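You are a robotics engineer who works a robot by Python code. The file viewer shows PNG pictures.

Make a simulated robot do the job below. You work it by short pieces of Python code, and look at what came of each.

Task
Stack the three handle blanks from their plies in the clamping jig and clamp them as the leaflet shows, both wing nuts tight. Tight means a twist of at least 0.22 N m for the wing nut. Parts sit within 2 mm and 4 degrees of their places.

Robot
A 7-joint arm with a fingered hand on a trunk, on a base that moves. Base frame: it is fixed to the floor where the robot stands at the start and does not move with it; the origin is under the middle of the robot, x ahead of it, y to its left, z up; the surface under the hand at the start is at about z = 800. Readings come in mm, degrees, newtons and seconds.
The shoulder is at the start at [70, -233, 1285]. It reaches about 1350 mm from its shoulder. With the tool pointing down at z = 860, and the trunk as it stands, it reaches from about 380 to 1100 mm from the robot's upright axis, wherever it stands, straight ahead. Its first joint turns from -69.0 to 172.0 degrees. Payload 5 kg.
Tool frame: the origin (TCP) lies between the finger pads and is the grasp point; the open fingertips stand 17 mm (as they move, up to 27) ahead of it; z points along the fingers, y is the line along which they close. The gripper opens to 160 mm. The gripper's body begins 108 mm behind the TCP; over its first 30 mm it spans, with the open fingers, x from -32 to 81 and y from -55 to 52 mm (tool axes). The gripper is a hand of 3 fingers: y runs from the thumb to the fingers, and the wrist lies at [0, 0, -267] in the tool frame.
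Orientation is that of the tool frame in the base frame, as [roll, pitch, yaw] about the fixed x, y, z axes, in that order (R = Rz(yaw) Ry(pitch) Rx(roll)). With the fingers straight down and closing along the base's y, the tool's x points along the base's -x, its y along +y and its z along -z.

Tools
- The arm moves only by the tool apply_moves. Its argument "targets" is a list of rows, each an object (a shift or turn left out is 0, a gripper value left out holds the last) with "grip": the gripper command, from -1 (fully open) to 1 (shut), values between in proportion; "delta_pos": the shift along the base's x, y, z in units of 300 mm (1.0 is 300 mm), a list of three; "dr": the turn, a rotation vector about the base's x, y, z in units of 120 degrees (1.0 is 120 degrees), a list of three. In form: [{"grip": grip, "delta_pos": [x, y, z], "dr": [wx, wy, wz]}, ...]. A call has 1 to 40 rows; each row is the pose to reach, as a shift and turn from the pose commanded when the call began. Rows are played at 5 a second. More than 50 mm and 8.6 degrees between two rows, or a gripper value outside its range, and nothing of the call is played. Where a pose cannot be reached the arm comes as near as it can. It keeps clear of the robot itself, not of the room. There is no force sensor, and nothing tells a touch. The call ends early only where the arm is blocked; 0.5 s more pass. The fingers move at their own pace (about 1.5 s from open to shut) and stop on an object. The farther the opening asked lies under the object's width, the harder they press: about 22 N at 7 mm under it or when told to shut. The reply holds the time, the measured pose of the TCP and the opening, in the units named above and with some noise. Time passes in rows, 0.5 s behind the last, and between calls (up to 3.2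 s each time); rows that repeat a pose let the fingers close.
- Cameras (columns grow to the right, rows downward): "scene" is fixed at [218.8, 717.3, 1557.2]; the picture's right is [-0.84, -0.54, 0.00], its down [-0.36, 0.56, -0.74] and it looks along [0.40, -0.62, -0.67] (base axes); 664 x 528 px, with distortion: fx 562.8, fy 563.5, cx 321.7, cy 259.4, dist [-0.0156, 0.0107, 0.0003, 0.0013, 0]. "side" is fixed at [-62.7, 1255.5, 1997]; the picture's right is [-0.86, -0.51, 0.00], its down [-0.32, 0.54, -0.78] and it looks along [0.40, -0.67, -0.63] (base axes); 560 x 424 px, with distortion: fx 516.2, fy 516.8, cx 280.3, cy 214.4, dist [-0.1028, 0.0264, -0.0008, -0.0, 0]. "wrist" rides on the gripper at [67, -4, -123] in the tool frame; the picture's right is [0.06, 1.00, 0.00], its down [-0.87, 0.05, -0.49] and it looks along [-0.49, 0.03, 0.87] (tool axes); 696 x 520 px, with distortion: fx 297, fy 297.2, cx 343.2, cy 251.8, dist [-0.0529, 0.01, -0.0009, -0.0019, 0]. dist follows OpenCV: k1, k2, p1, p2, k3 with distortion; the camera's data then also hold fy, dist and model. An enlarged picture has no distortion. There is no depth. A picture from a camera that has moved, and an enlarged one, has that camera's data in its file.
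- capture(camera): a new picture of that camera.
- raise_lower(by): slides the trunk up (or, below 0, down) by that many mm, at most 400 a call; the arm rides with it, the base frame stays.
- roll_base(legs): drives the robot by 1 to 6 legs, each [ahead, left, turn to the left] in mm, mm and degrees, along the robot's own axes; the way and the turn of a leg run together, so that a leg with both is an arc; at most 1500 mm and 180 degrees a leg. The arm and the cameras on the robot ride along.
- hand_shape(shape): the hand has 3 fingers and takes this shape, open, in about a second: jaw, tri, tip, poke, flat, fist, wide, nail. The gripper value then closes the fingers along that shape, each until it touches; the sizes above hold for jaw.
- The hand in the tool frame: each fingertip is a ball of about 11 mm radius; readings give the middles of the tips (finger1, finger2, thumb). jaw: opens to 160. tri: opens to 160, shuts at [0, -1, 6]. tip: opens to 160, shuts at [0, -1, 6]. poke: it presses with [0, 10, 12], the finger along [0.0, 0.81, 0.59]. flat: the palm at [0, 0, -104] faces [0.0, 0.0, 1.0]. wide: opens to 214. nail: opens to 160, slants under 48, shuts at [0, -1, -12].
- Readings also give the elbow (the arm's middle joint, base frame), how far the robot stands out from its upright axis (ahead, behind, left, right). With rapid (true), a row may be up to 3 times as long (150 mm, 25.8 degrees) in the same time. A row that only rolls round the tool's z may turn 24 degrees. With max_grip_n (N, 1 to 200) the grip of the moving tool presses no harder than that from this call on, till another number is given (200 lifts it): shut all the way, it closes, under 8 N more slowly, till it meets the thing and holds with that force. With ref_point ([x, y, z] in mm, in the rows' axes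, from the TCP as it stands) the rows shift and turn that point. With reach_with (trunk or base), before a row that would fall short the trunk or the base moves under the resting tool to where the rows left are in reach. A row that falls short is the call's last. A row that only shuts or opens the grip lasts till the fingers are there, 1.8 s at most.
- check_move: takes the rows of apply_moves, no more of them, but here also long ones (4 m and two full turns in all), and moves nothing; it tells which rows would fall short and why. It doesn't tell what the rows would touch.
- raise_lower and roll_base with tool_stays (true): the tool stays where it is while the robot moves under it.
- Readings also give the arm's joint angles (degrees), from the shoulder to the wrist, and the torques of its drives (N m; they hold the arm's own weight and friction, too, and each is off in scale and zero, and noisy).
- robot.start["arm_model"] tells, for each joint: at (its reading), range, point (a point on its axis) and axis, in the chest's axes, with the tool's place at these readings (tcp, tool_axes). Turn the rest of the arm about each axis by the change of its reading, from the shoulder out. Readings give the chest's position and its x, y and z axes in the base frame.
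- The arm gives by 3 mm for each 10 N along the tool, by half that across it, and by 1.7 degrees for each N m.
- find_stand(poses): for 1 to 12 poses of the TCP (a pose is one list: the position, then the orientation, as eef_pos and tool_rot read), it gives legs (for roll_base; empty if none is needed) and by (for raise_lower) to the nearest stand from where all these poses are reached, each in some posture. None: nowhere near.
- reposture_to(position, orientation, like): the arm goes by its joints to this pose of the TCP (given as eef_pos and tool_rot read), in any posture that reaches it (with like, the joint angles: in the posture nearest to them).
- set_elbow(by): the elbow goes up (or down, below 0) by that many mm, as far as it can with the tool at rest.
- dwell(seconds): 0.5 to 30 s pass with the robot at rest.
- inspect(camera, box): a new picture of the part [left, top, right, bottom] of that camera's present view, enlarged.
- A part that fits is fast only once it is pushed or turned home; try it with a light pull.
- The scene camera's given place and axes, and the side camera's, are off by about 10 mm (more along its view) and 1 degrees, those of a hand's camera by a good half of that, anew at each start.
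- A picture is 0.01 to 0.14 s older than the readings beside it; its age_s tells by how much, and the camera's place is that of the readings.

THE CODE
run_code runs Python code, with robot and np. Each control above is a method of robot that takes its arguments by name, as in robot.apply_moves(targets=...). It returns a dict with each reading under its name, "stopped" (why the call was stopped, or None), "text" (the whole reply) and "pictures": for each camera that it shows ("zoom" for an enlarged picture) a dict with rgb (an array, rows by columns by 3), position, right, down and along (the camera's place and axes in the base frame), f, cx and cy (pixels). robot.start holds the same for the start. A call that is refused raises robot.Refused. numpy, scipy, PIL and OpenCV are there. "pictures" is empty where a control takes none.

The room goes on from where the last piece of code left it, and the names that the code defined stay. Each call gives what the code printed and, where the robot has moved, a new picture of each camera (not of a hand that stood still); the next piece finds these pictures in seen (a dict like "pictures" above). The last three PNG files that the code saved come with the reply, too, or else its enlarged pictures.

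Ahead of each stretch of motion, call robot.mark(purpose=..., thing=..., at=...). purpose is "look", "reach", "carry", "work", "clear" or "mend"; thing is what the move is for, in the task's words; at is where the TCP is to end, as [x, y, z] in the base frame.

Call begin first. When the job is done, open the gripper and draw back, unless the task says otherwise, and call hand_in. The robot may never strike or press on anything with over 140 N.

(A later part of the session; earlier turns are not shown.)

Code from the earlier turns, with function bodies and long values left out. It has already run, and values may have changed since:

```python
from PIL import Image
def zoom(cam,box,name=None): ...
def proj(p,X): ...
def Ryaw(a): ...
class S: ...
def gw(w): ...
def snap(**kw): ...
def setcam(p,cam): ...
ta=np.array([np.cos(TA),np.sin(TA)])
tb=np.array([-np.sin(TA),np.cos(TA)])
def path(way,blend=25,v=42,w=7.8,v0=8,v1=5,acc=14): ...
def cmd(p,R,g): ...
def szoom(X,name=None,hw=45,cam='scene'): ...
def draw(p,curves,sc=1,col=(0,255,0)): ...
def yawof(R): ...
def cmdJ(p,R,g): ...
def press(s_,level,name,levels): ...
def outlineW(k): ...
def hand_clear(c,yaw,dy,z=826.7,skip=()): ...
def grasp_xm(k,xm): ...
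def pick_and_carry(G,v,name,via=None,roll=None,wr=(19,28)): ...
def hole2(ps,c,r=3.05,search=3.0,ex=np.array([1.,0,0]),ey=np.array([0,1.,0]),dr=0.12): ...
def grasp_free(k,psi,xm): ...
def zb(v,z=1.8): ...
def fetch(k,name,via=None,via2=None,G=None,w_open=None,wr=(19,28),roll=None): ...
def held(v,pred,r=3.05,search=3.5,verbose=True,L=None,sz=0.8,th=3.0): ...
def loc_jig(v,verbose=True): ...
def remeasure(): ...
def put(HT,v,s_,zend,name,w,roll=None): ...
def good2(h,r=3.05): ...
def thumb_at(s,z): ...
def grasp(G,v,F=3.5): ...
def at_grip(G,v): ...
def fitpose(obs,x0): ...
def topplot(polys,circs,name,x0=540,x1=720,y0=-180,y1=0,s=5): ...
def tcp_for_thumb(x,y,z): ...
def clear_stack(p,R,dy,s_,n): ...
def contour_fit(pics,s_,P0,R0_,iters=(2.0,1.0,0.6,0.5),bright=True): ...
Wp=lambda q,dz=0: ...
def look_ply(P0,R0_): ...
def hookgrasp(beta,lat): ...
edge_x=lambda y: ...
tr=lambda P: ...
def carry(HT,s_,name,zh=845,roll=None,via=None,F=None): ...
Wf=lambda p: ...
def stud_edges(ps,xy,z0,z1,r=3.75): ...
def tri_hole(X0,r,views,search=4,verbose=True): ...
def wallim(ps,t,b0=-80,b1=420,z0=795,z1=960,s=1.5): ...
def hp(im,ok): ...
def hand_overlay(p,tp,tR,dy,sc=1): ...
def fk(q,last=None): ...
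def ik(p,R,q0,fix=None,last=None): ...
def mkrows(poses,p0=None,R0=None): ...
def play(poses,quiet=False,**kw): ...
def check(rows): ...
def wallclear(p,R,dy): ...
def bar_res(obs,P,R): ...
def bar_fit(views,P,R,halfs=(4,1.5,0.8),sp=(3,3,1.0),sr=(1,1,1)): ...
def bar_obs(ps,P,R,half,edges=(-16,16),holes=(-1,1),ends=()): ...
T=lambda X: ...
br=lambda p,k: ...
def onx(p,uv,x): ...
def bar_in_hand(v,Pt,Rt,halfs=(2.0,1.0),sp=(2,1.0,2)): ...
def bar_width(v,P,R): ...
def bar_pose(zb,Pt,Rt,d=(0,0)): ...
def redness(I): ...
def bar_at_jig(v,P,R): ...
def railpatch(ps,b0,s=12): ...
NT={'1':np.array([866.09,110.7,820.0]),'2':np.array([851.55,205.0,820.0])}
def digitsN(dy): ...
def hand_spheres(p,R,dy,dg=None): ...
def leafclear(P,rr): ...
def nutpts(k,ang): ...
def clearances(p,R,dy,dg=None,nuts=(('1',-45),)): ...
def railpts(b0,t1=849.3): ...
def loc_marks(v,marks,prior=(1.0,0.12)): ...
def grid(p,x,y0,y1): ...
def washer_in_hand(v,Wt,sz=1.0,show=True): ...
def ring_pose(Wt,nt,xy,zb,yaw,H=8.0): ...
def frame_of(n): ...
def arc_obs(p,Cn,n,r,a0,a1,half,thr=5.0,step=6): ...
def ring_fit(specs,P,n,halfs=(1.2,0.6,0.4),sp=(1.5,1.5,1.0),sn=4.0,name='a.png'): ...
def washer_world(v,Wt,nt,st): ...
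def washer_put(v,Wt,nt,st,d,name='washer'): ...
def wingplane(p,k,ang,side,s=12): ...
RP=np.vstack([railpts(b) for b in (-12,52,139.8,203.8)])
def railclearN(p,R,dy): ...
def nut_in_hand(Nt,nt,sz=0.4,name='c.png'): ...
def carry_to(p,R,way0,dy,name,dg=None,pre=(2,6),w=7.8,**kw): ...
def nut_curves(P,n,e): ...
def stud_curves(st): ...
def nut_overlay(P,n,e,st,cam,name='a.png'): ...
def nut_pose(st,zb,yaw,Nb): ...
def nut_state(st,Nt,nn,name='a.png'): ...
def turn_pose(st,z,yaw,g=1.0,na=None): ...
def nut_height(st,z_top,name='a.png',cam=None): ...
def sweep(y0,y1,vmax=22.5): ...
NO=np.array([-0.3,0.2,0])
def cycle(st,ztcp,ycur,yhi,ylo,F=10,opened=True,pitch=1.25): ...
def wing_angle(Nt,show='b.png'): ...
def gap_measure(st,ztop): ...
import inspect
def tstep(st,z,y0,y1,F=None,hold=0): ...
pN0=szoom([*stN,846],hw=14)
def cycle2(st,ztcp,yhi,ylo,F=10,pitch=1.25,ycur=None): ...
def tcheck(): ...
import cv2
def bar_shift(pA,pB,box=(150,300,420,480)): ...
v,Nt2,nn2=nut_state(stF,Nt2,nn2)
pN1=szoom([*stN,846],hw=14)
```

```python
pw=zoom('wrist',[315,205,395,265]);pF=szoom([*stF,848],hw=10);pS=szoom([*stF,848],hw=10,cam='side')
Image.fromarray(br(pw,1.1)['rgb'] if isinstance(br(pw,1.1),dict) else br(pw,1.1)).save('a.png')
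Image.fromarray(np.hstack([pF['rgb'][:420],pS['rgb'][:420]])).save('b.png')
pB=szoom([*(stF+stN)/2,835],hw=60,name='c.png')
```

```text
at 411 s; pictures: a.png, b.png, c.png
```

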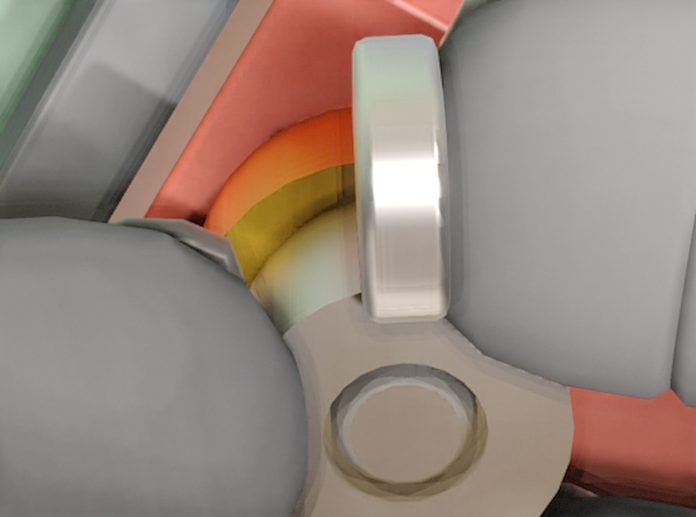

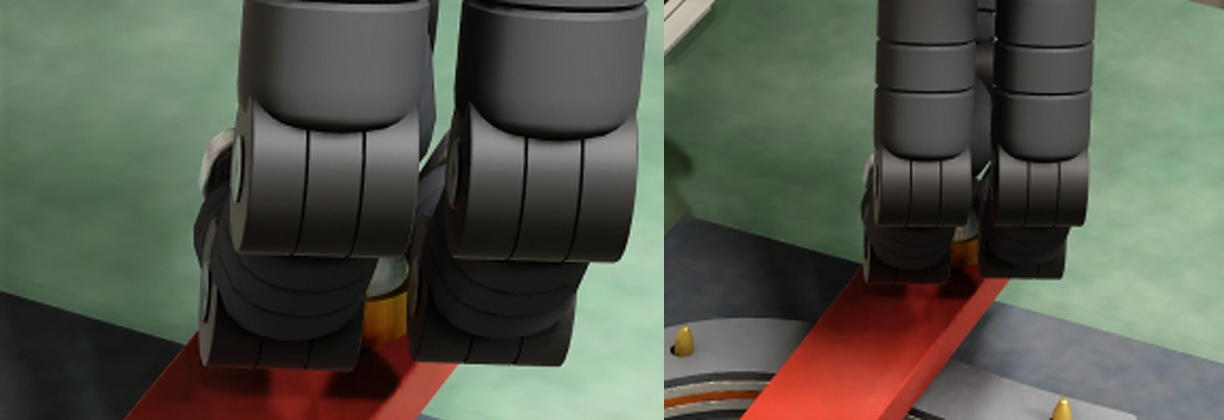

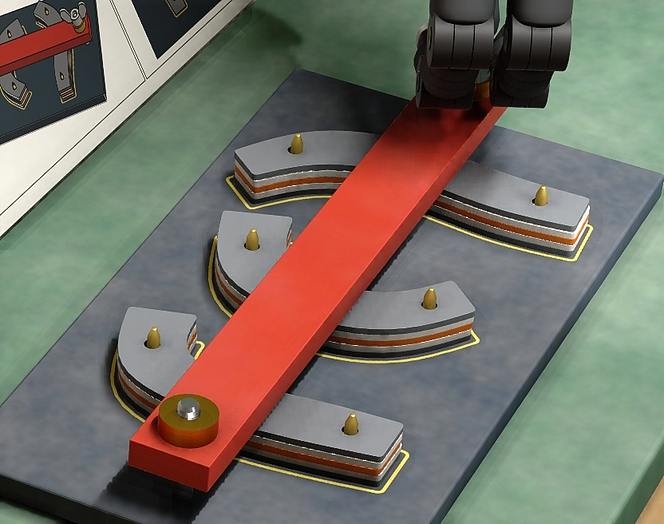

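```python
robot.mark(purpose='mend',thing='wing nut',at=[633,-332,850])
go=gw(54)
r=play([(S.p.copy(),S.R,go),turn_pose(stF,849.5,30,go,NO)])
pN1=szoom([*stN,846],hw=14);print('bar end px',bar_shift(pN0,pN1),'washer px',bar_shift(pN0,pN1,(240,190,440,360)))
Image.fromarray(np.hstack([pN0['rgb'],pN1['rgb']])).save('c.png')
pw=zoom('wrist',[315,205,395,265]);pF=szoom([*stF,850],hw=10,name='b.png')
Image.fromarray(br(pw,1.1)['rgb']).save('a.png')
```

```text
t 413.3 pos [635.1, -332.9, 849.1] err [1.5 1.  0.9] [ 0.19 -0.12  0.2 ] w 53.8 tips [[15.1, 38.4, -6.9], [-15.2, 38.0, -7.0], [-0.2, -38.9, -9.2]] stopped None
   q [106.1, 53.7, -121.5, 119.7, -69.4, -0.9, 33.1] tq [41.5, -8.11, 20.25, -0.65, 0.07, 0.23, 0.42]
bar end px [  4.849742 -45.089066] washer px [  1.4866937 -45.160797 ]
at 413 s; pictures: scene, wrist, side, c.png, b.png, a.png
```

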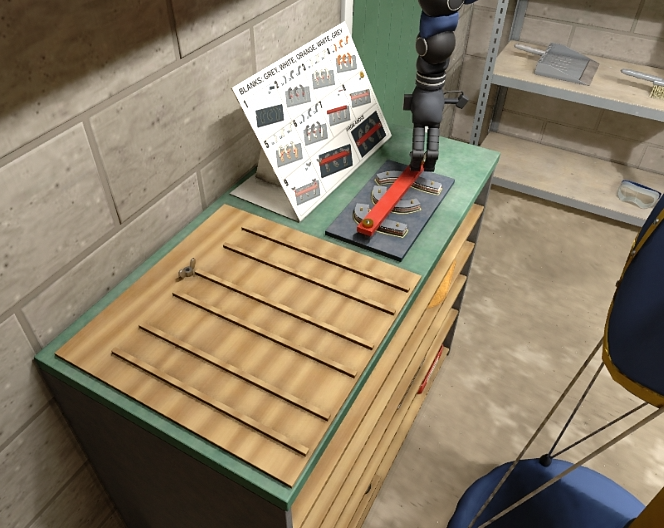

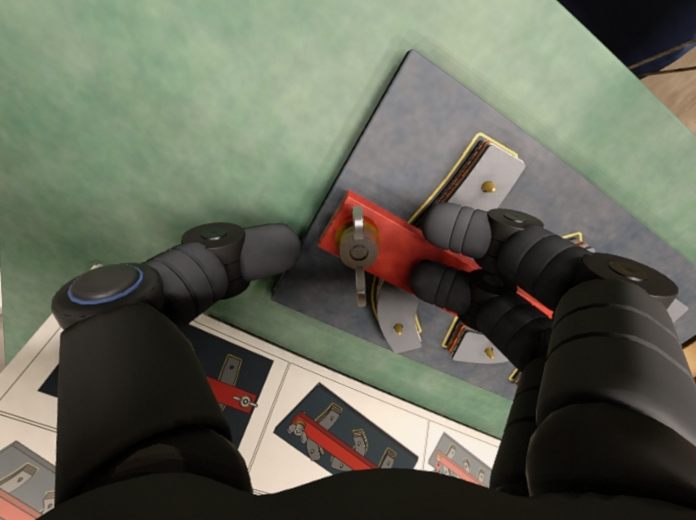

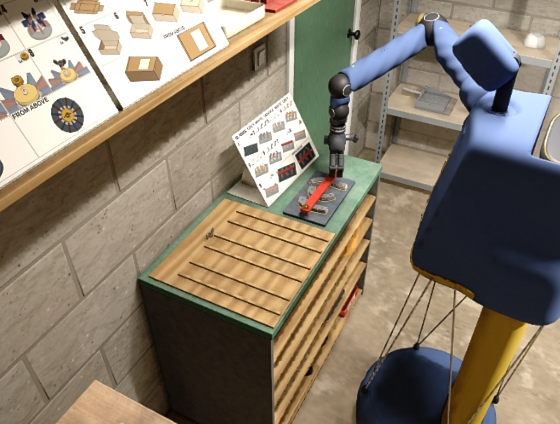

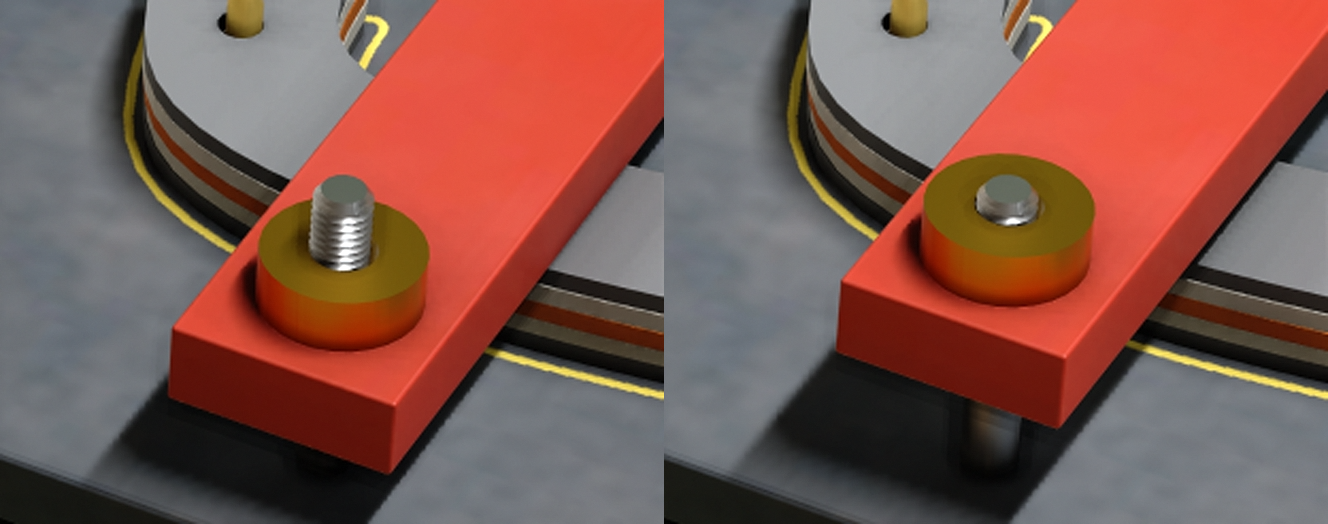

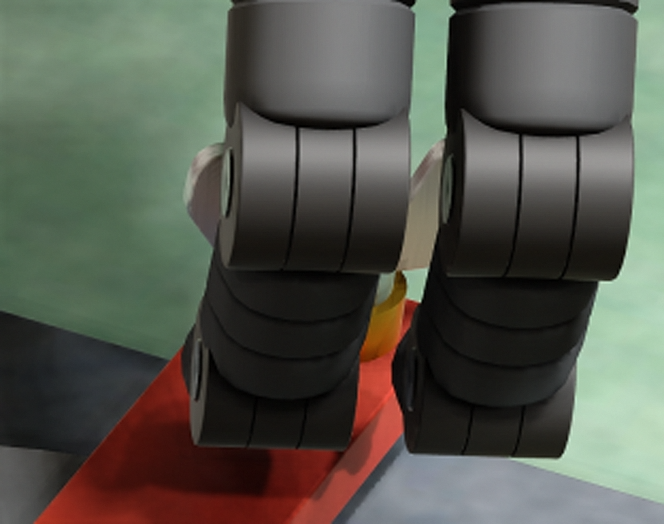

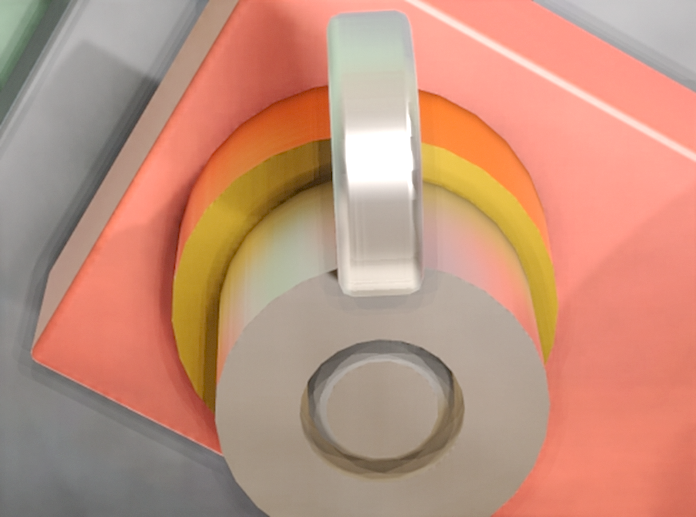

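```python
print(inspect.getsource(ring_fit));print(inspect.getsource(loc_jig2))
v=snap(x0=60,x1=696,y0=0,y1=470,nx=3,ny=3);loc_jig2(v)
pw=setcam(zoom('wrist',[300,200,416,287]),v['cam'])
P,n=ring_fit([(pw,4.33,0,-180,174,0.1),(pw,8.85,0,-180,174,0.12)],np.r_[stF,859.7],[0,0,1.],halfs=(1.2,0.6,0.4),sp=(0.1,0.1,2),sn=0.2,name='a.png')
Ps,n=ring_fit([(pw,3.1,0,-180,174,0.1)],np.r_[stF,859.7],[0,0,1.],halfs=(0.6,0.4,0.3),sp=(0.1,0.1,2),sn=0.2,name='b.png')
Pw,nw=ring_fit([(pw,10.95,0,-90,90,0.1),(pw,10.95,8,-70,70,0.1)],np.r_[stF,848.],[0,0,1.],halfs=(1.0,0.6,0.4),sp=(0.5,0.5,1),sn=1.5,name='c.png')
```

```text
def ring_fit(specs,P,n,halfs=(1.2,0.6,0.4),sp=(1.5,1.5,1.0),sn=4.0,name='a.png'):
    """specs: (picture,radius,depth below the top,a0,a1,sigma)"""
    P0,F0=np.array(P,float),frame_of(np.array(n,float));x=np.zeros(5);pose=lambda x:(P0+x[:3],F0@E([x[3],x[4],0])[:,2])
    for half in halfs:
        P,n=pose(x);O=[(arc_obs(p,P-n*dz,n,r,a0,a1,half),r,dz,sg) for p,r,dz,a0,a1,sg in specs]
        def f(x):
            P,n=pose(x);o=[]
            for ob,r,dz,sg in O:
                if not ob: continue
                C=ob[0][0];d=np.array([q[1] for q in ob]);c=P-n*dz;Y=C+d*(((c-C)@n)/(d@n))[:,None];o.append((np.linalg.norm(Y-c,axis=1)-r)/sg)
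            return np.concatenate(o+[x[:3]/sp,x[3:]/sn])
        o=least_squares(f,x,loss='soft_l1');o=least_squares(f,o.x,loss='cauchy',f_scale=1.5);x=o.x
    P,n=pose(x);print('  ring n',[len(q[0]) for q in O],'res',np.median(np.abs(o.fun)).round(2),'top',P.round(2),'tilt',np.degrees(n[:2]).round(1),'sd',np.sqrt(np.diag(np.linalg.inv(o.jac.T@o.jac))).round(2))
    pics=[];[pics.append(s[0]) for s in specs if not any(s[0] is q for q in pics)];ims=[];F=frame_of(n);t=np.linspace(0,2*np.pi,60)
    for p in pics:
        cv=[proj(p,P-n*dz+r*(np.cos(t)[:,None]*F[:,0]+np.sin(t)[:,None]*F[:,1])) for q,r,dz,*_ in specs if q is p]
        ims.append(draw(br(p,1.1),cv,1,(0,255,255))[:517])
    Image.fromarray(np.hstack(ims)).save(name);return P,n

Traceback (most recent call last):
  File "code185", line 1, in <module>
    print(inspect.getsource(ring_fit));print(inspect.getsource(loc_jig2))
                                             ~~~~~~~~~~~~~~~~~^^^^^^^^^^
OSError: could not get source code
at 413 s; pictures: none, as the robot has not moved
```

```python
v=snap(x0=60,x1=696,y0=0,y1=470,nx=3,ny=3);loc_jig2(v)
pw=setcam(zoom('wrist',[300,200,416,287]),v['cam'])
P,n=ring_fit([(pw,4.33,0,-180,174,0.1),(pw,8.85,0,-180,174,0.12)],np.r_[stF,859.7],[0,0,1.],halfs=(1.2,0.6,0.4),sp=(0.1,0.1,2),sn=0.2,name='a.png')
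Ps,n=ring_fit([(pw,3.1,0,-180,174,0.1)],np.r_[stF,859.7],[0,0,1.],halfs=(0.6,0.4,0.3),sp=(0.1,0.1,2),sn=0.2,name='b.png')
Pw,nw=ring_fit([(pw,10.95,0,-90,90,0.1),(pw,10.95,8,-70,70,0.1)],np.r_[stF,848.],[0,0,1.],halfs=(1.0,0.6,0.4),sp=(0.5,0.5,1),sn=1.5,name='c.png')
```

```text
outline pts 25 holes 0 res 0.03 sd [0.24 0.17 0.39 0.11 0.15 0.11] true-read [-0.86  0.56  0.25  0.03  0.04 -0.19] true-cmd [-0.06  1.31  1.07]
  ring n [60, 55] res 0.07 top [ 632.82 -332.34  860.  ] tilt [-0.  0.] sd [0.09 0.07 0.2  0.18 0.18]
  ring n [57] res 0.5 top [ 633.22 -332.03  858.79] tilt [-0. -0.] sd [0.1  0.08 0.22 0.2  0.2 ]
  ring n [30, 19] res 0.09 top [ 633.32 -332.7   848.2 ] tilt [-0.1 -1.7] sd [0.14 0.12 0.44 0.36 0.31]
at 413 s; pictures: a.png, b.png, c.png
```

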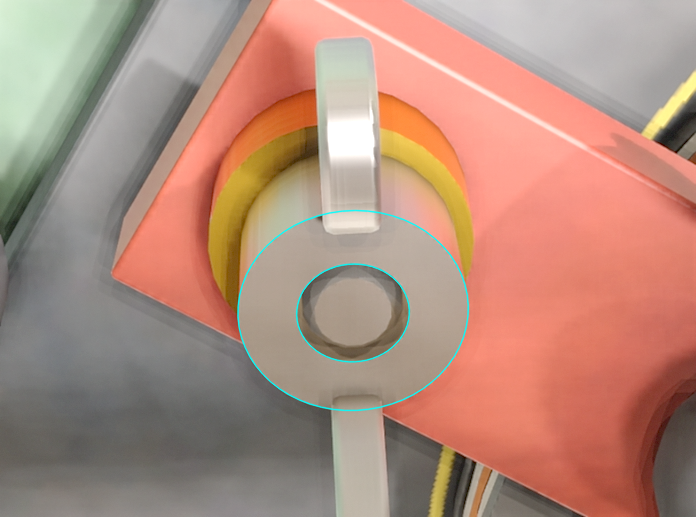

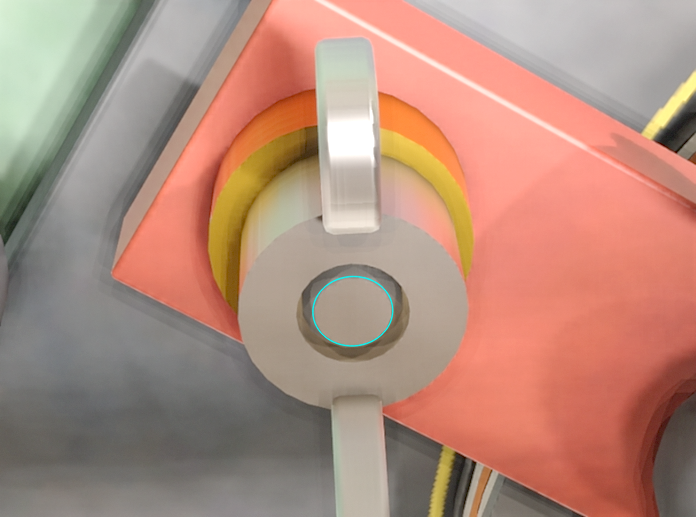

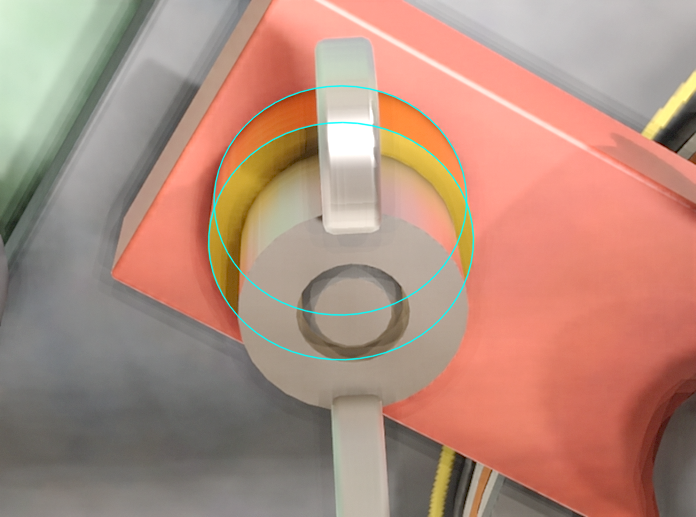

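```python
robot.mark(purpose='mend',thing='wing nut',at=[633,-332,849])
rows=[turn_pose(stF,848.5,37,gw(54)),turn_pose(stF,848.5,37,1.0)]+[turn_pose(stF,848.5+1.25*(y-37)/360,y) for y in sweep(37,177)]
print(robot.check_move(targets=mkrows(rows))['text'][:60])
r=play(rows,max_grip_n=10)
v,Nt2,nn2=nut_state(stF,Nt2,nn2)
tcheck()
pN1=szoom([*stN,846],hw=14);print('bar end px',bar_shift(pN0,pN1),'washer px',bar_shift(pN0,pN1,(240,190,440,360)))
```

```text
every row is in reach
fingertips at the last pose, as now be
t 418.2 pos [633.5, -330.2, 848.5] err [-0.7  1.3  0.8] [0.12 0.39 0.2 ] w 4.9 tips [[15.7, 13.1, -10.7], [-15.3, 11.0, -11.9], [-0.5, -17.3, -12.9]] stopped None
   q [109.6, 51.9, -126.5, 119.8, -66.4, 0.4, -113.1] tq [44.62, -11.01, 22.82, -0.86, 1.55, 0.18, 0.44]
outline pts 24 holes 0 res 0.02 sd [0.36 0.21 0.53 0.12 0.14 0.15] true-read [-0.27 -0.67 -0.28 -0.03  0.01 -0.02] true-cmd [-1.31  0.95  1.26]
  ring n [60, 30, 15, 2] res 0.19 top [ 0.35 -1.68 10.84] tilt [0.1 1.1] sd [0.15 0.03 0.27 0.41 0.34]
  in hand [  0.35   1.68 -10.84] [ 0.1 -1.1] bottom-stud [-0.07 -0.03] z 848.29
wing 6.0
bar end px [ -5.611079 -10.921319] washer px [-8.697248 -8.444756]
at 418 s; pictures: scene, wrist, side, a.png, b.png, c.png
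```

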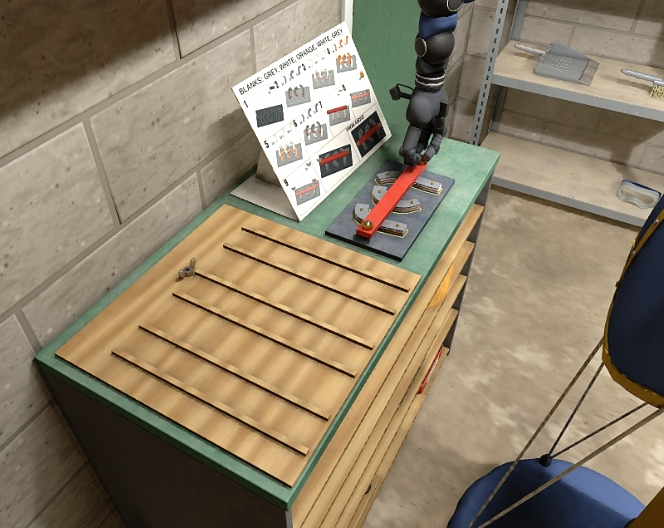

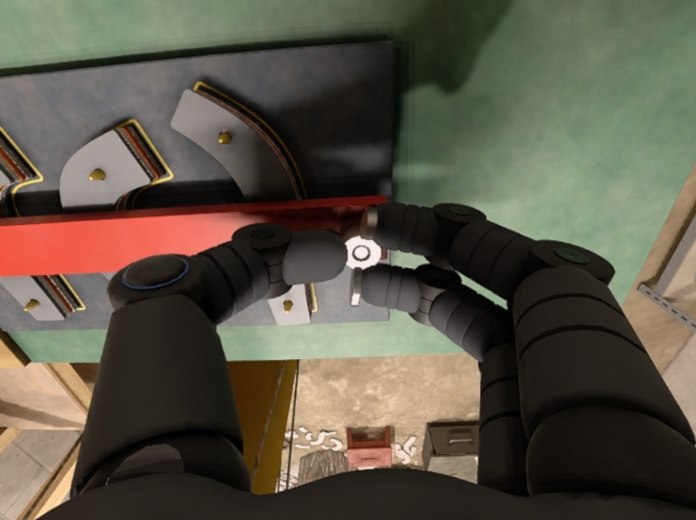

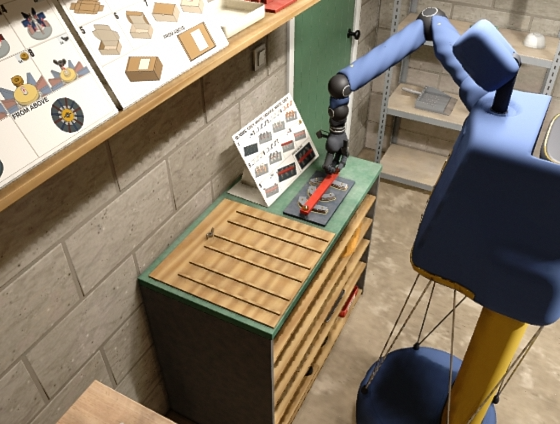

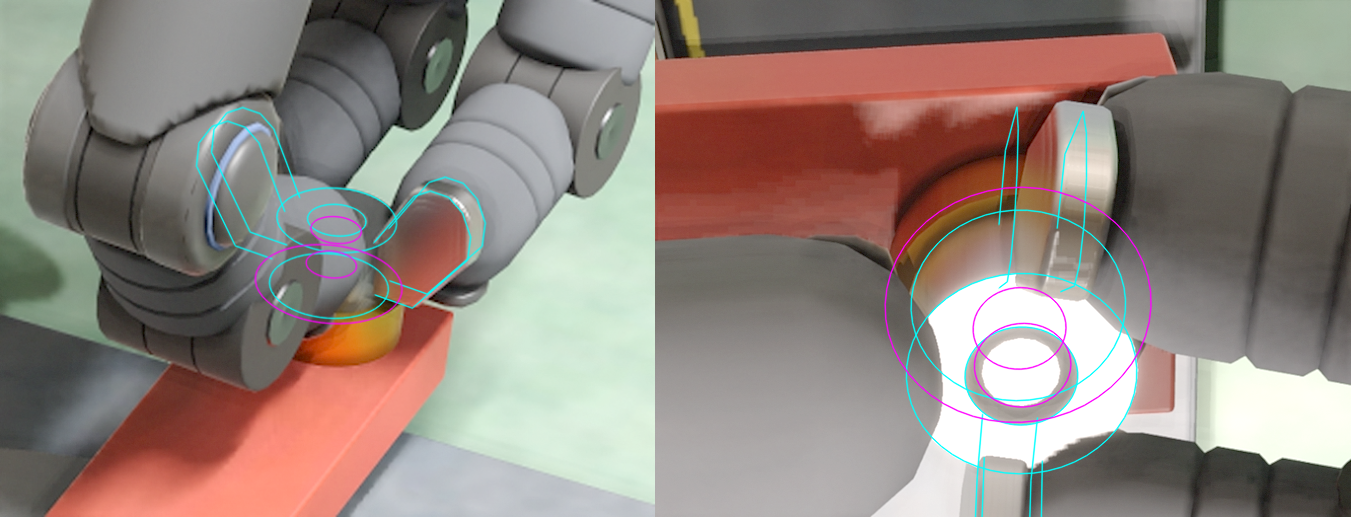

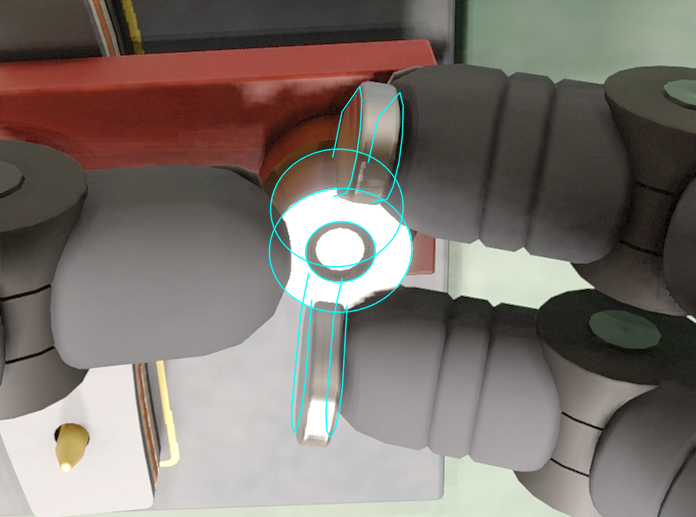

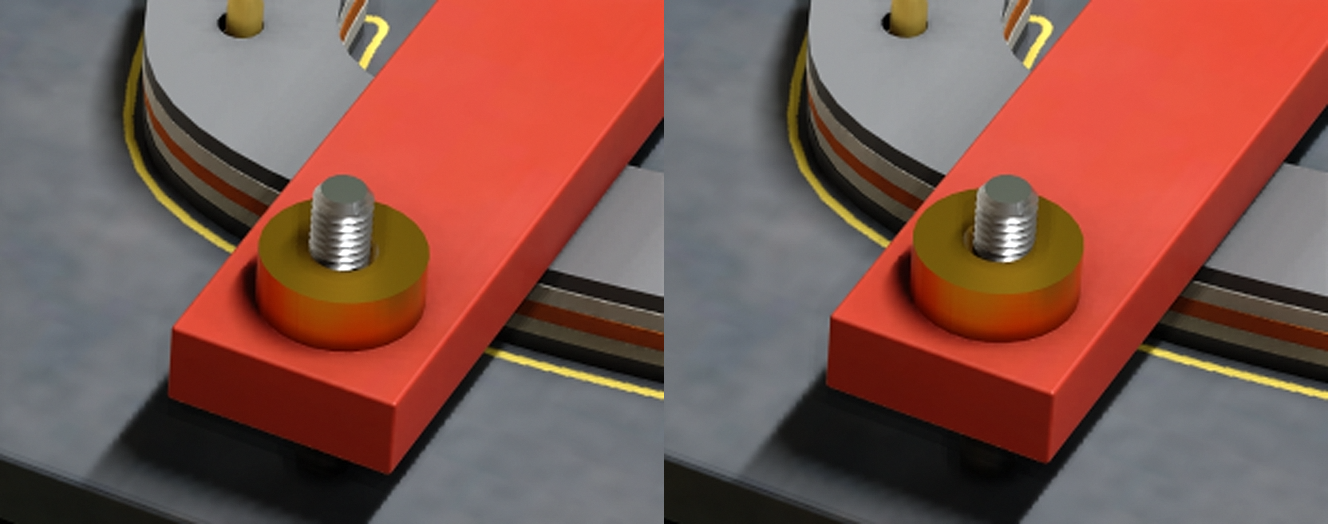

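```python
print(S.last['text'][:330]);print(S.p,yawof(S.R),S.g)
pN1=szoom([*stN,846],hw=14);print('bar end px',bar_shift(pN0,pN1),'washer px',bar_shift(pN0,pN1,(240,190,440,360)))
p2=szoom(NT['2'],hw=22);p2s=szoom(NT['2'],hw=14,cam='side')
e=np.array([np.cos(np.radians(95)),np.sin(np.radians(95)),0])
Image.fromarray(np.hstack([draw(br(p,1.0),[proj(p,c) for c in nut_curves(np.array(NT['2']),np.array([0,0,1.]),e)],1,(0,255,255))[:420] for p in (p2,p2s)])).save('a.png')
print(RP.shape,ta,tb)
i=np.linalg.norm(RP[:,:2]-np.array(NT['2'][:2]),axis=1)<30
print(np.c_[RP[i,:2]@ta,RP[i,:2]@tb,RP[i,2]].round(1)[::4])
```

```text
time: 418.2
eef_pos: [633.5, -330.2, 848.5]
tool_rot: [-179.9, 0.4, -2.8]
width: 4.9
shape: nail
fingertips: [[15.7, 13.1, -10.7], [-15.3, 11.0, -11.9], [-0.5, -17.3, -12.9]]
joint angles: [109.6, 51.9, -126.5, 119.8, -66.4, 0.4, -113.1]
joint torques: [44.62, -11.01, 22.82, -0.86, 1.55, 0.18, 0.44]
elbow: [427.0, -657.5, 1386.2
[ 634.21873078 -331.49670931  847.68611111] 177.0 1.0
bar end px [ -5.629207 -10.933316] washer px [-8.687441 -8.460025]
(3124, 3) [0.99791562 0.06453231] [-0.06453231  0.99791562]
[[831.3 143.8 816.6]
 [832.3 142.8 816.6]
 [833.3 138.8 816.6]
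 [833.3 142.8 816.6]
 [834.3 136.8 816.6]
 [834.3 140.8 816.6]
 [834.3 144.8 816.6]
 [835.3 137.8 816.6]
 [835.3 141.8 816.6]
 [836.3 134.8 816.6]
 [836.3 138.8 816.6]
 [836.3 142.8 816.6]
 [837.3 135.8 816.6]
 [837.3 139.8 816.6]
 [837.3 143.8 816.6]
 [838.3 136.8 816.6]
 [838.3 140.8 816.6]
 [838.3 144.8 816.6]
 [839.3 137.8 816.6]
 [839.3 141.8 816.6]
 [840.3 134.8 816.6]
 [840.3 138.8 816.6]
 [840.3 142.8 816.6]
 [841.3 135.8 816.6]
 [841.3 139.8 816.6]
 [841.3 143.8 816.6]
 [842.3 136.8 816.6]
 [842.3 140.8 816.6]
 [842.3 144.8 816.6]
 [843.3 137.8 816.6]
 [843.3 141.8 816.6]
 [844.3 134.8 816.6]
 [844.3 138.8 816.6]
 [844.3 142.8 816.6]
 [845.3 135.8 816.6]
 [845.3 139.8 816.6]
 [845.3 143.8 816.6]
 [846.3 136.8 816.6]
 [846.3 140.8 816.6]
 [846.3 144.8 816.6]
 [847.3 137.8 816.6]
 [847.3 141.8 816.6]
 [848.3 134.8 816.6]
 [848.3 138.8 816.6]
 [848.3 142.8 816.6]
 [849.3 135.8 816.6]
 [849.3 139.8 816.6]
 [849.3 143.8 816.6]]
at 418 s; pictures: a.png
```

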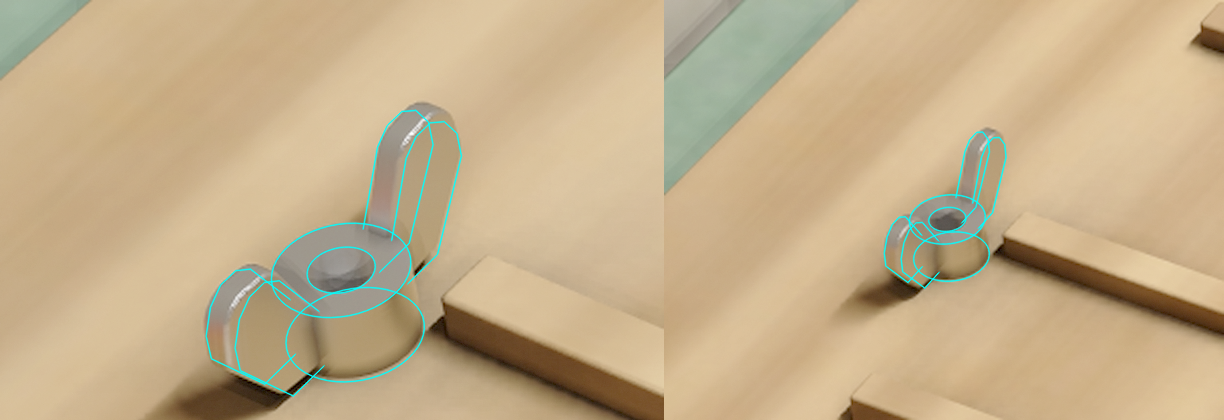

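```python
N2=np.array(NT['2'])
for yaw in (262,258,255,252):
    R=Ryaw(yaw)
    for sh in (0,1.5):
        p=np.r_[N2[:2]+sh*tb,808.4]-R@np.array([0,1.0,0])
        print(yaw,sh,'open',railclearN(p,R,30+22),'closed',railclearN(p,R,29),clearances(p,R,52,nuts=(('2',95),)))
print(S.offT,S.roffT)
for l in S.log[-45:]:
    if l[0][1]>50: print(l[0].round(1),round(yawof(l[1]),1),round(l[2],2),np.array(l[3]['eef_pos'])-l[0],l[3]['fingertips'],l[3]['width'])
```

```text
262 0 open (np.float64(-0.0), np.float64(2.5)) closed (np.float64(-2.1), np.float64(1.3)) {'wall': np.float64(32.7), 'leaf': np.float64(201.0), 'nut2': np.float64(7.3), 'stud': np.float64(303.5)}
262 1.5 open (np.float64(1.3), np.float64(4.0)) closed (np.float64(-0.8), np.float64(2.7)) {'wall': np.float64(32.7), 'leaf': np.float64(202.5), 'nut2': np.float64(7.6), 'stud': np.float64(304.7)}
258 0 open (np.float64(1.7), np.float64(3.9)) closed (np.float64(-1.1), np.float64(2.2)) {'wall': np.float64(32.7), 'leaf': np.float64(201.0), 'nut2': np.float64(5.8), 'stud': np.float64(308.2)}
258 1.5 open (np.float64(3.1), np.float64(5.4)) closed (np.float64(0.2), np.float64(3.2)) {'wall': np.float64(32.7), 'leaf': np.float64(202.5), 'nut2': np.float64(6.0), 'stud': np.float64(309.4)}
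255 0 open (np.float64(3.0), np.float64(5.0)) closed (np.float64(-0.4), np.float64(2.4)) {'wall': np.float64(32.9), 'leaf': np.float64(201.1), 'nut2': np.float64(4.6), 'stud': np.float64(311.8)}
255 1.5 open (np.float64(4.4), np.float64(6.5)) closed (np.float64(1.0), np.float64(3.5)) {'wall': np.float64(32.9), 'leaf': np.float64(202.6), 'nut2': np.float64(4.7), 'stud': np.float64(313.0)}
252 0 open (np.float64(4.3), np.float64(6.1)) closed (np.float64(0.4), np.float64(2.6)) {'wall': np.float64(33.3), 'leaf': np.float64(201.1), 'nut2': np.float64(3.4), 'stud': np.float64(315.4)}
252 1.5 open (np.float64(5.7), np.float64(7.6)) closed (np.float64(1.7), np.float64(3.8)) {'wall': np.float64(33.3), 'leaf': np.float64(202.6), 'nut2': np.float64(3.5), 'stud': np.float64(316.6)}
[0.5 0.9 1.7] [[ 0.99999391  0.00349065  0.        ]
 [-0.00349065  0.99999391 -0.        ]
 [-0.          0.          1.        ]]
[842.4 303.5 858.2] 279.0 0.47 [0.00201895 0.13117865 1.4       ] [[14.4, 31.5, 6.6], [-14.3, 32.4, 5.7], [0.0, -32.3, 5.7]] 42.0
[842.4 303.5 858.2] 279.0 0.46 [-0.09798105  0.23117865  1.5       ] [[15.1, 30.1, -12.3], [-14.8, 29.7, -12.8], [-0.2, -32.7, -13.4]] 40.5
[865.4 305.  803.6] 275.9 1.0 [1.39883886 1.11554968 3.6       ] [[14.3, 22.6, -12.0], [-15.4, 24.1, -12.3], [0.6, -30.7, -13.3]] 29.7
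[865.7 305.  805.5] 275.9 1.0 [-0.199645    0.98542688  1.3       ] [[14.6, 22.3, -11.1], [-14.5, 21.6, -11.6], [-0.1, -27.8, -13.6]] 26.5
[865.7 305.  815.5] 275.9 1.0 [-0.099645    2.58542688  1.3       ] [[15.6, 22.2, -11.3], [-14.5, 21.6, -11.6], [-0.1, -27.8, -13.6]] 25.8
[795.7 285.  855.5] 277.9 1.0 [-0.099645    0.18542688  2.1       ] [[15.6, 22.2, -11.3], [-14.5, 21.6, -11.6], [-0.1, -27.8, -13.6]] 25.8
[864.4 107.8 834.3] 322.7 0.74 [1.47214528 2.10734111 3.1       ] [[15.3, 21.4, -10.8], [-15.4, 21.0, -12.0], [-0.5, -22.5, -13.6]] 21.1
[864.2 108.1 805.8] 322.4 1.0 [0.33411428 2.09256528 0.49604942] [[14.3, 13.5, -11.3], [-15.1, 13.7, -12.3], [0.6, -16.8, -13.5]] 7.8
at 418 s; pictures: none, as the robot has not moved
```

```python
robot.mark(purpose='mend',thing='wing nut',at=[633,-332,849])
rows=[turn_pose(stF,849.0+1.25*(y-177)/360,y) for y in sweep(177,210)]
rows+=[(rows[-1][0],rows[-1][1],gw(30))]
r=play(rows)
pN1=szoom([*stN,846],hw=14);print('bar end px',bar_shift(pN0,pN1),'washer px',bar_shift(pN0,pN1,(240,190,440,360)))
Image.fromarray(np.hstack([pN0['rgb'],pN1['rgb']])).save('c.png')
print('wing',wing_angle(Nt2+[0,-1,0]))
offF=S.off.copy()
RG=Ryaw(255);pG=np.r_[N2[:2]+1.5*tb,808.4]-RG@np.array([0,1.0,0])
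g=gw(30);off2=np.array([0.7,1.7,2.2])
way=[(S.p+[0,0,55],S.R,g),(np.array([665,-150,925.]),Ryaw(222),g),(np.array([700,10,920.]),Ryaw(235),g),(pG+[-12,-14,62]-off2,Ryaw(253),g),(pG+[0,0,30]-off2,RG,g)]
rows=path(way,blend=30,v=46,v0=8,v1=4,acc=14)
cl=[clearances(q+[0.3,1.4,1.4],Q,52,nuts=(('2',95),)) for q,Q,_ in rows]
print(len(rows),[(c['leaf'],c['stud']) for c in cl],min(c['wall'] for c in cl),min(c['nut2'] for c in cl));print(robot.check_move(targets=mkrows(rows))['text'][:200])
```

```text
t 420.3 pos [633.8, -329.9, 849.1] err [0.8 1.7 1.3] [-0.15  0.26  0.1 ] w 28.9 tips [[14.0, 25.9, -10.3], [-15.7, 25.9, -12.3], [-0.7, -27.7, -12.2]] stopped None
   q [109.5, 51.8, -126.6, 119.9, -66.3, 0.1, -145.8] tq [42.77, -9.07, 19.46, -0.2, 0.02, -0.05, 0.56]
bar end px [-5.2866096 -9.836635 ] washer px [-7.750709 -7.619911]
wing -1.0
18 [(np.float64(129.9), np.float64(16.4)), (np.float64(142.5), np.float64(36.7)), (np.float64(141.0), np.float64(46.8)), (np.float64(132.3), np.float64(71.8)), (np.float64(123.7), np.float64(105.7)), (np.float64(115.2), np.float64(85.9)), (np.float64(103.2), np.float64(71.1)), (np.float64(89.9), np.float64(74.3)), (np.float64(76.8), np.float64(91.8)), (np.float64(75.1), np.float64(120.0)), (np.float64(69.2), np.float64(154.0)), (np.float64(81.5), np.float64(190.7)), (np.float64(113.6), np.float64(227.9)), (np.float64(150.2), np.float64(262.9)), (np.float64(179.2), np.float64(291.2)), (np.float64(194.1), np.float64(306.6)), (np.float64(199.6), np.float64(311.8)), (np.float64(202.3), np.float64(314.4))] 33.3 11.0
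every row is in reach
fingertips at the last pose, as now bent (base frame): [[877.0, 214.0, 849.0], [869.0, 185.0, 850.0], [822.0, 213.0, 851.0]]
at 420 s; pictures: scene, wrist, side, c.png, b.png
```

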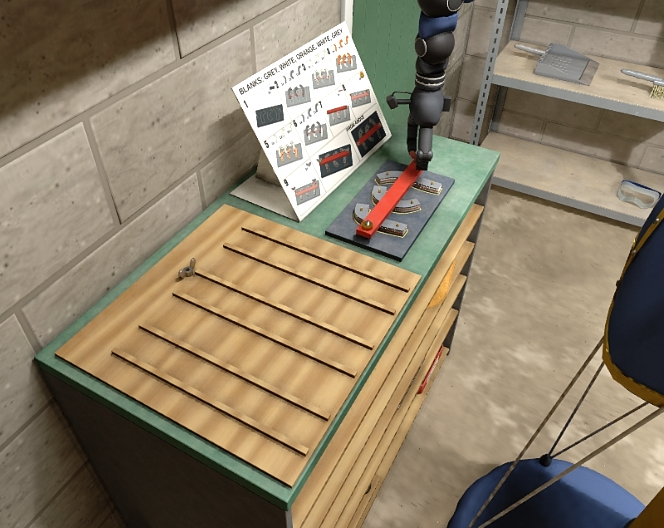

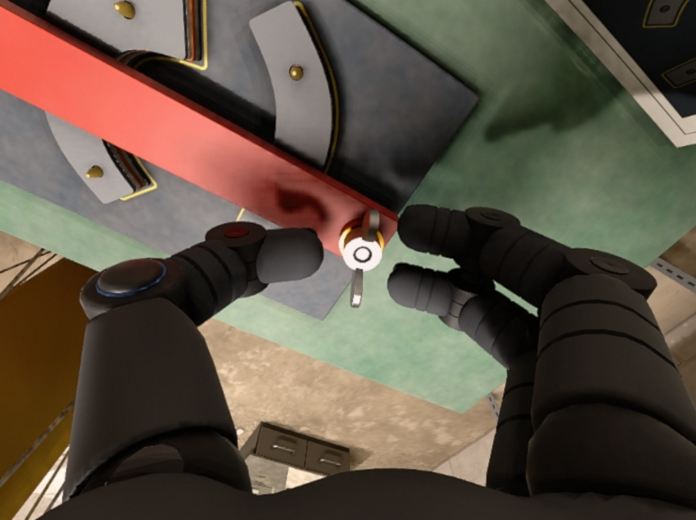

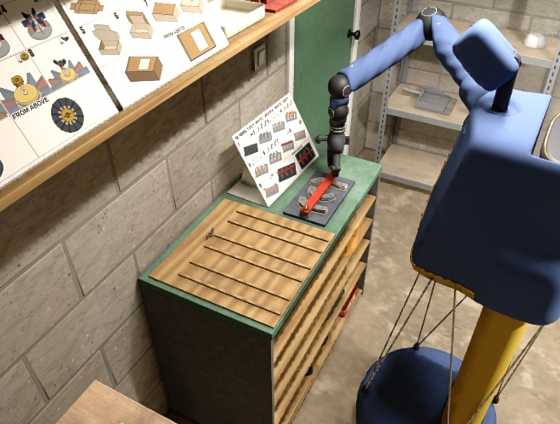

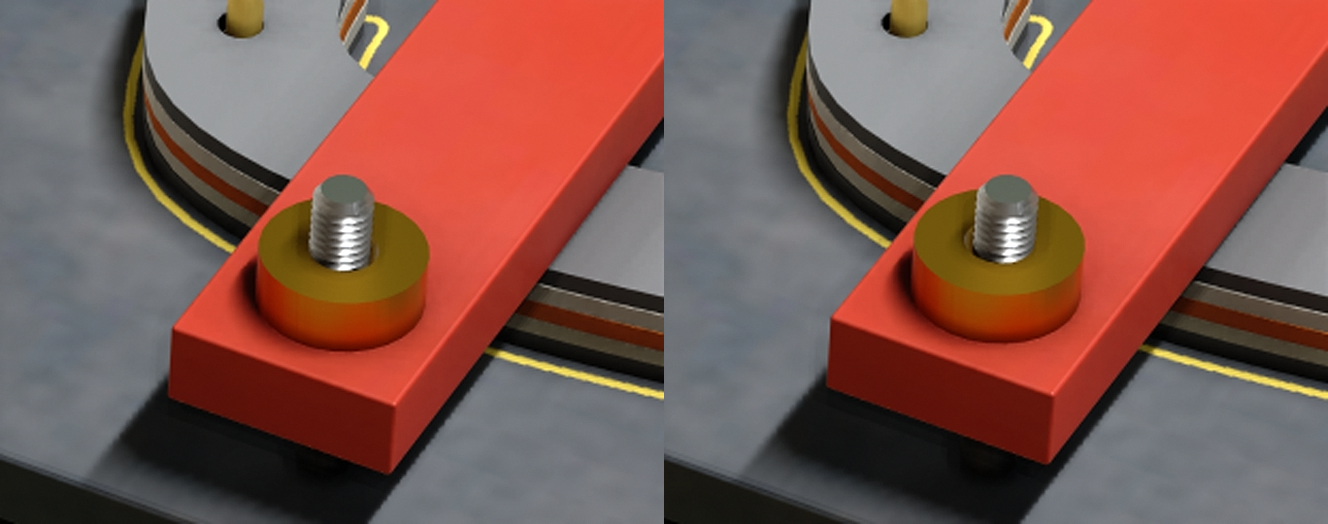

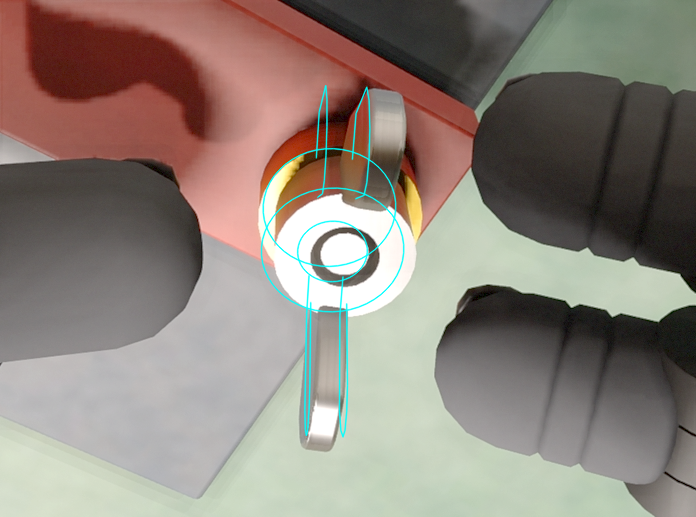

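```python
robot.mark(purpose='reach',thing='wing nut',at=[float(x) for x in pG.round(0)])
r=play(rows);S.off=off2.copy()
v=snap(x0=60,x1=696,y0=0,y1=470,nx=3,ny=3)
loc_marks(v,[(N2,4.33)])
pw=setcam(zoom('wrist',[270,130,450,265]),v['cam'])
e=np.array([np.cos(np.radians(95)),np.sin(np.radians(95)),0])
cv=[proj(pw,c) for c in nut_curves(N2,np.array([0,0,1.]),e)]
Image.fromarray(draw(br(pw,1.0),cv,1,(0,255,255))).save('a.png')
```

```text
t 424.9 pos [848.2, 206.1, 837.4] err [0.7 1.  1.2] [-0.1   0.03  0.2 ] w 29.2 tips [[14.0, 25.9, -10.3], [-15.7, 25.9, -12.3], [-0.7, -27.7, -12.2]] stopped None
   q [104.4, -10.1, -130.4, 68.9, -53.4, 27.5, -172.1] tq [59.14, 7.02, 16.43, -8.83, 0.23, -0.06, 0.34]
marks [[4.31, 1.0]] true [847.76 205.4  837.78] true-read [-0.12 -0.27  0.35] true-cmd [0.3  0.31 1.58] [-0.07  0.07  0.09]
at 425 s; pictures: scene, wrist, side, a.png
```

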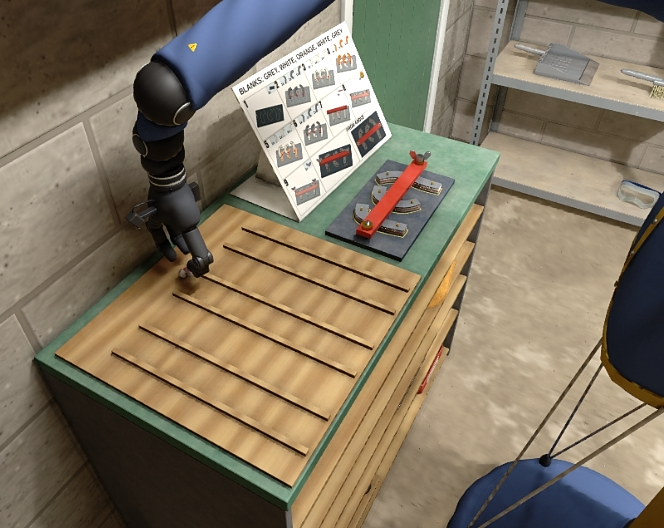

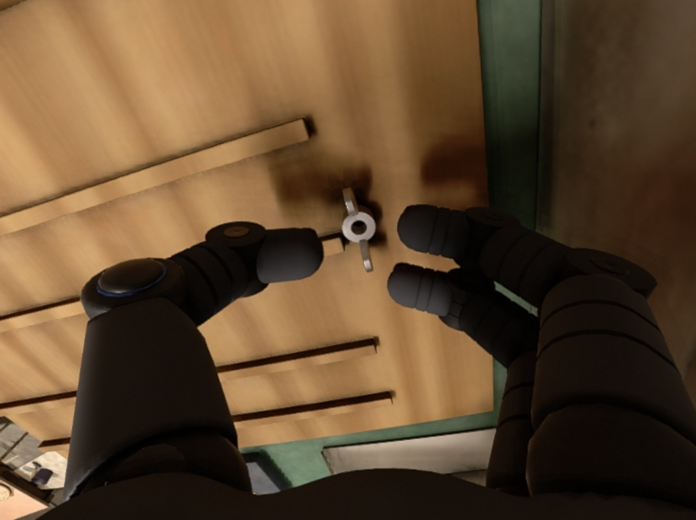

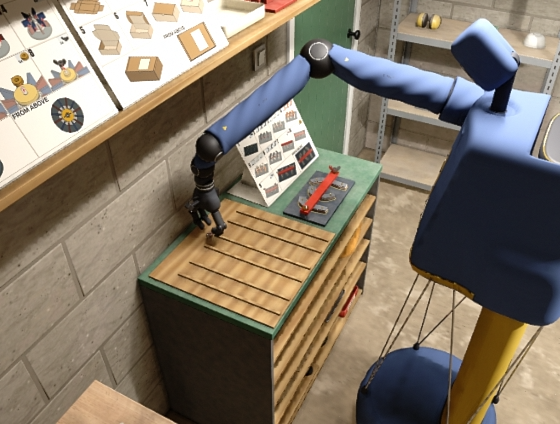

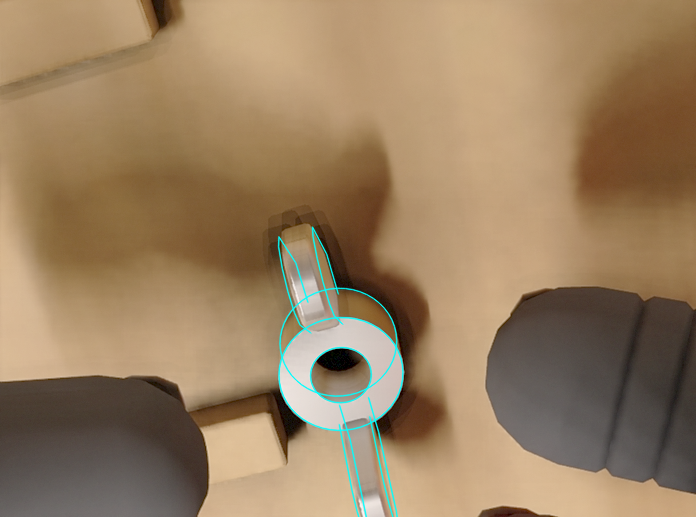

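```python
S.off=np.array([0.3,0.4,1.6])
pG=np.r_[N2[:2]+1.3*tb,808.7]-RG@np.array([0,0.6,0])
rows=[cmd(pG+[0,0,z],RG,g) for z in (22,12,4.5,1,0)];rows+=[cmd(pG,RG,1.0)]
t=robot.check_move(targets=mkrows(rows))['text'];print(t[:100])
if 'every row' in t:
    r=play(rows,max_grip_n=7)
    Nt3,nn3=nut_in_hand(np.array([0,2.2,-12.]),np.array([0,0,-1.]),sz=1.0)
    print(Nt3,np.degrees(nn3[:2]),'wing',wing_angle(Nt3))
    p2=szoom(N2,hw=22,name='a.png')
```

```text
every row is in reach
fingertips at the last pose, as now bent (base frame): [[878.0, 215.0, 820.0],
t 427.4 pos [848.7, 206.8, 809.0] err [0.4 0.7 1.9] [-0.1   0.03  0.2 ] w 6.4 tips [[14.8, 11.2, -12.0], [-14.8, 13.1, -11.3], [0.2, -17.8, -13.1]] stopped None
   q [102.3, -10.8, -131.5, 67.3, -52.5, 26.7, -172.3] tq [59.04, 6.38, 16.05, -8.45, 0.06, -0.04, 0.39]
  ring n [60, 40, 11, 12] res 0.3 top [-2.66 -0.49 10.16] tilt [1.  0.3] sd [0.14 0.03 0.25 0.32 0.16]
[ -2.66334783   0.49408934 -10.15671528] [ 0.96029164 -0.32277619] wing -8.0
at 427 s; pictures: scene, wrist, side, c.png, b.png, a.png
```

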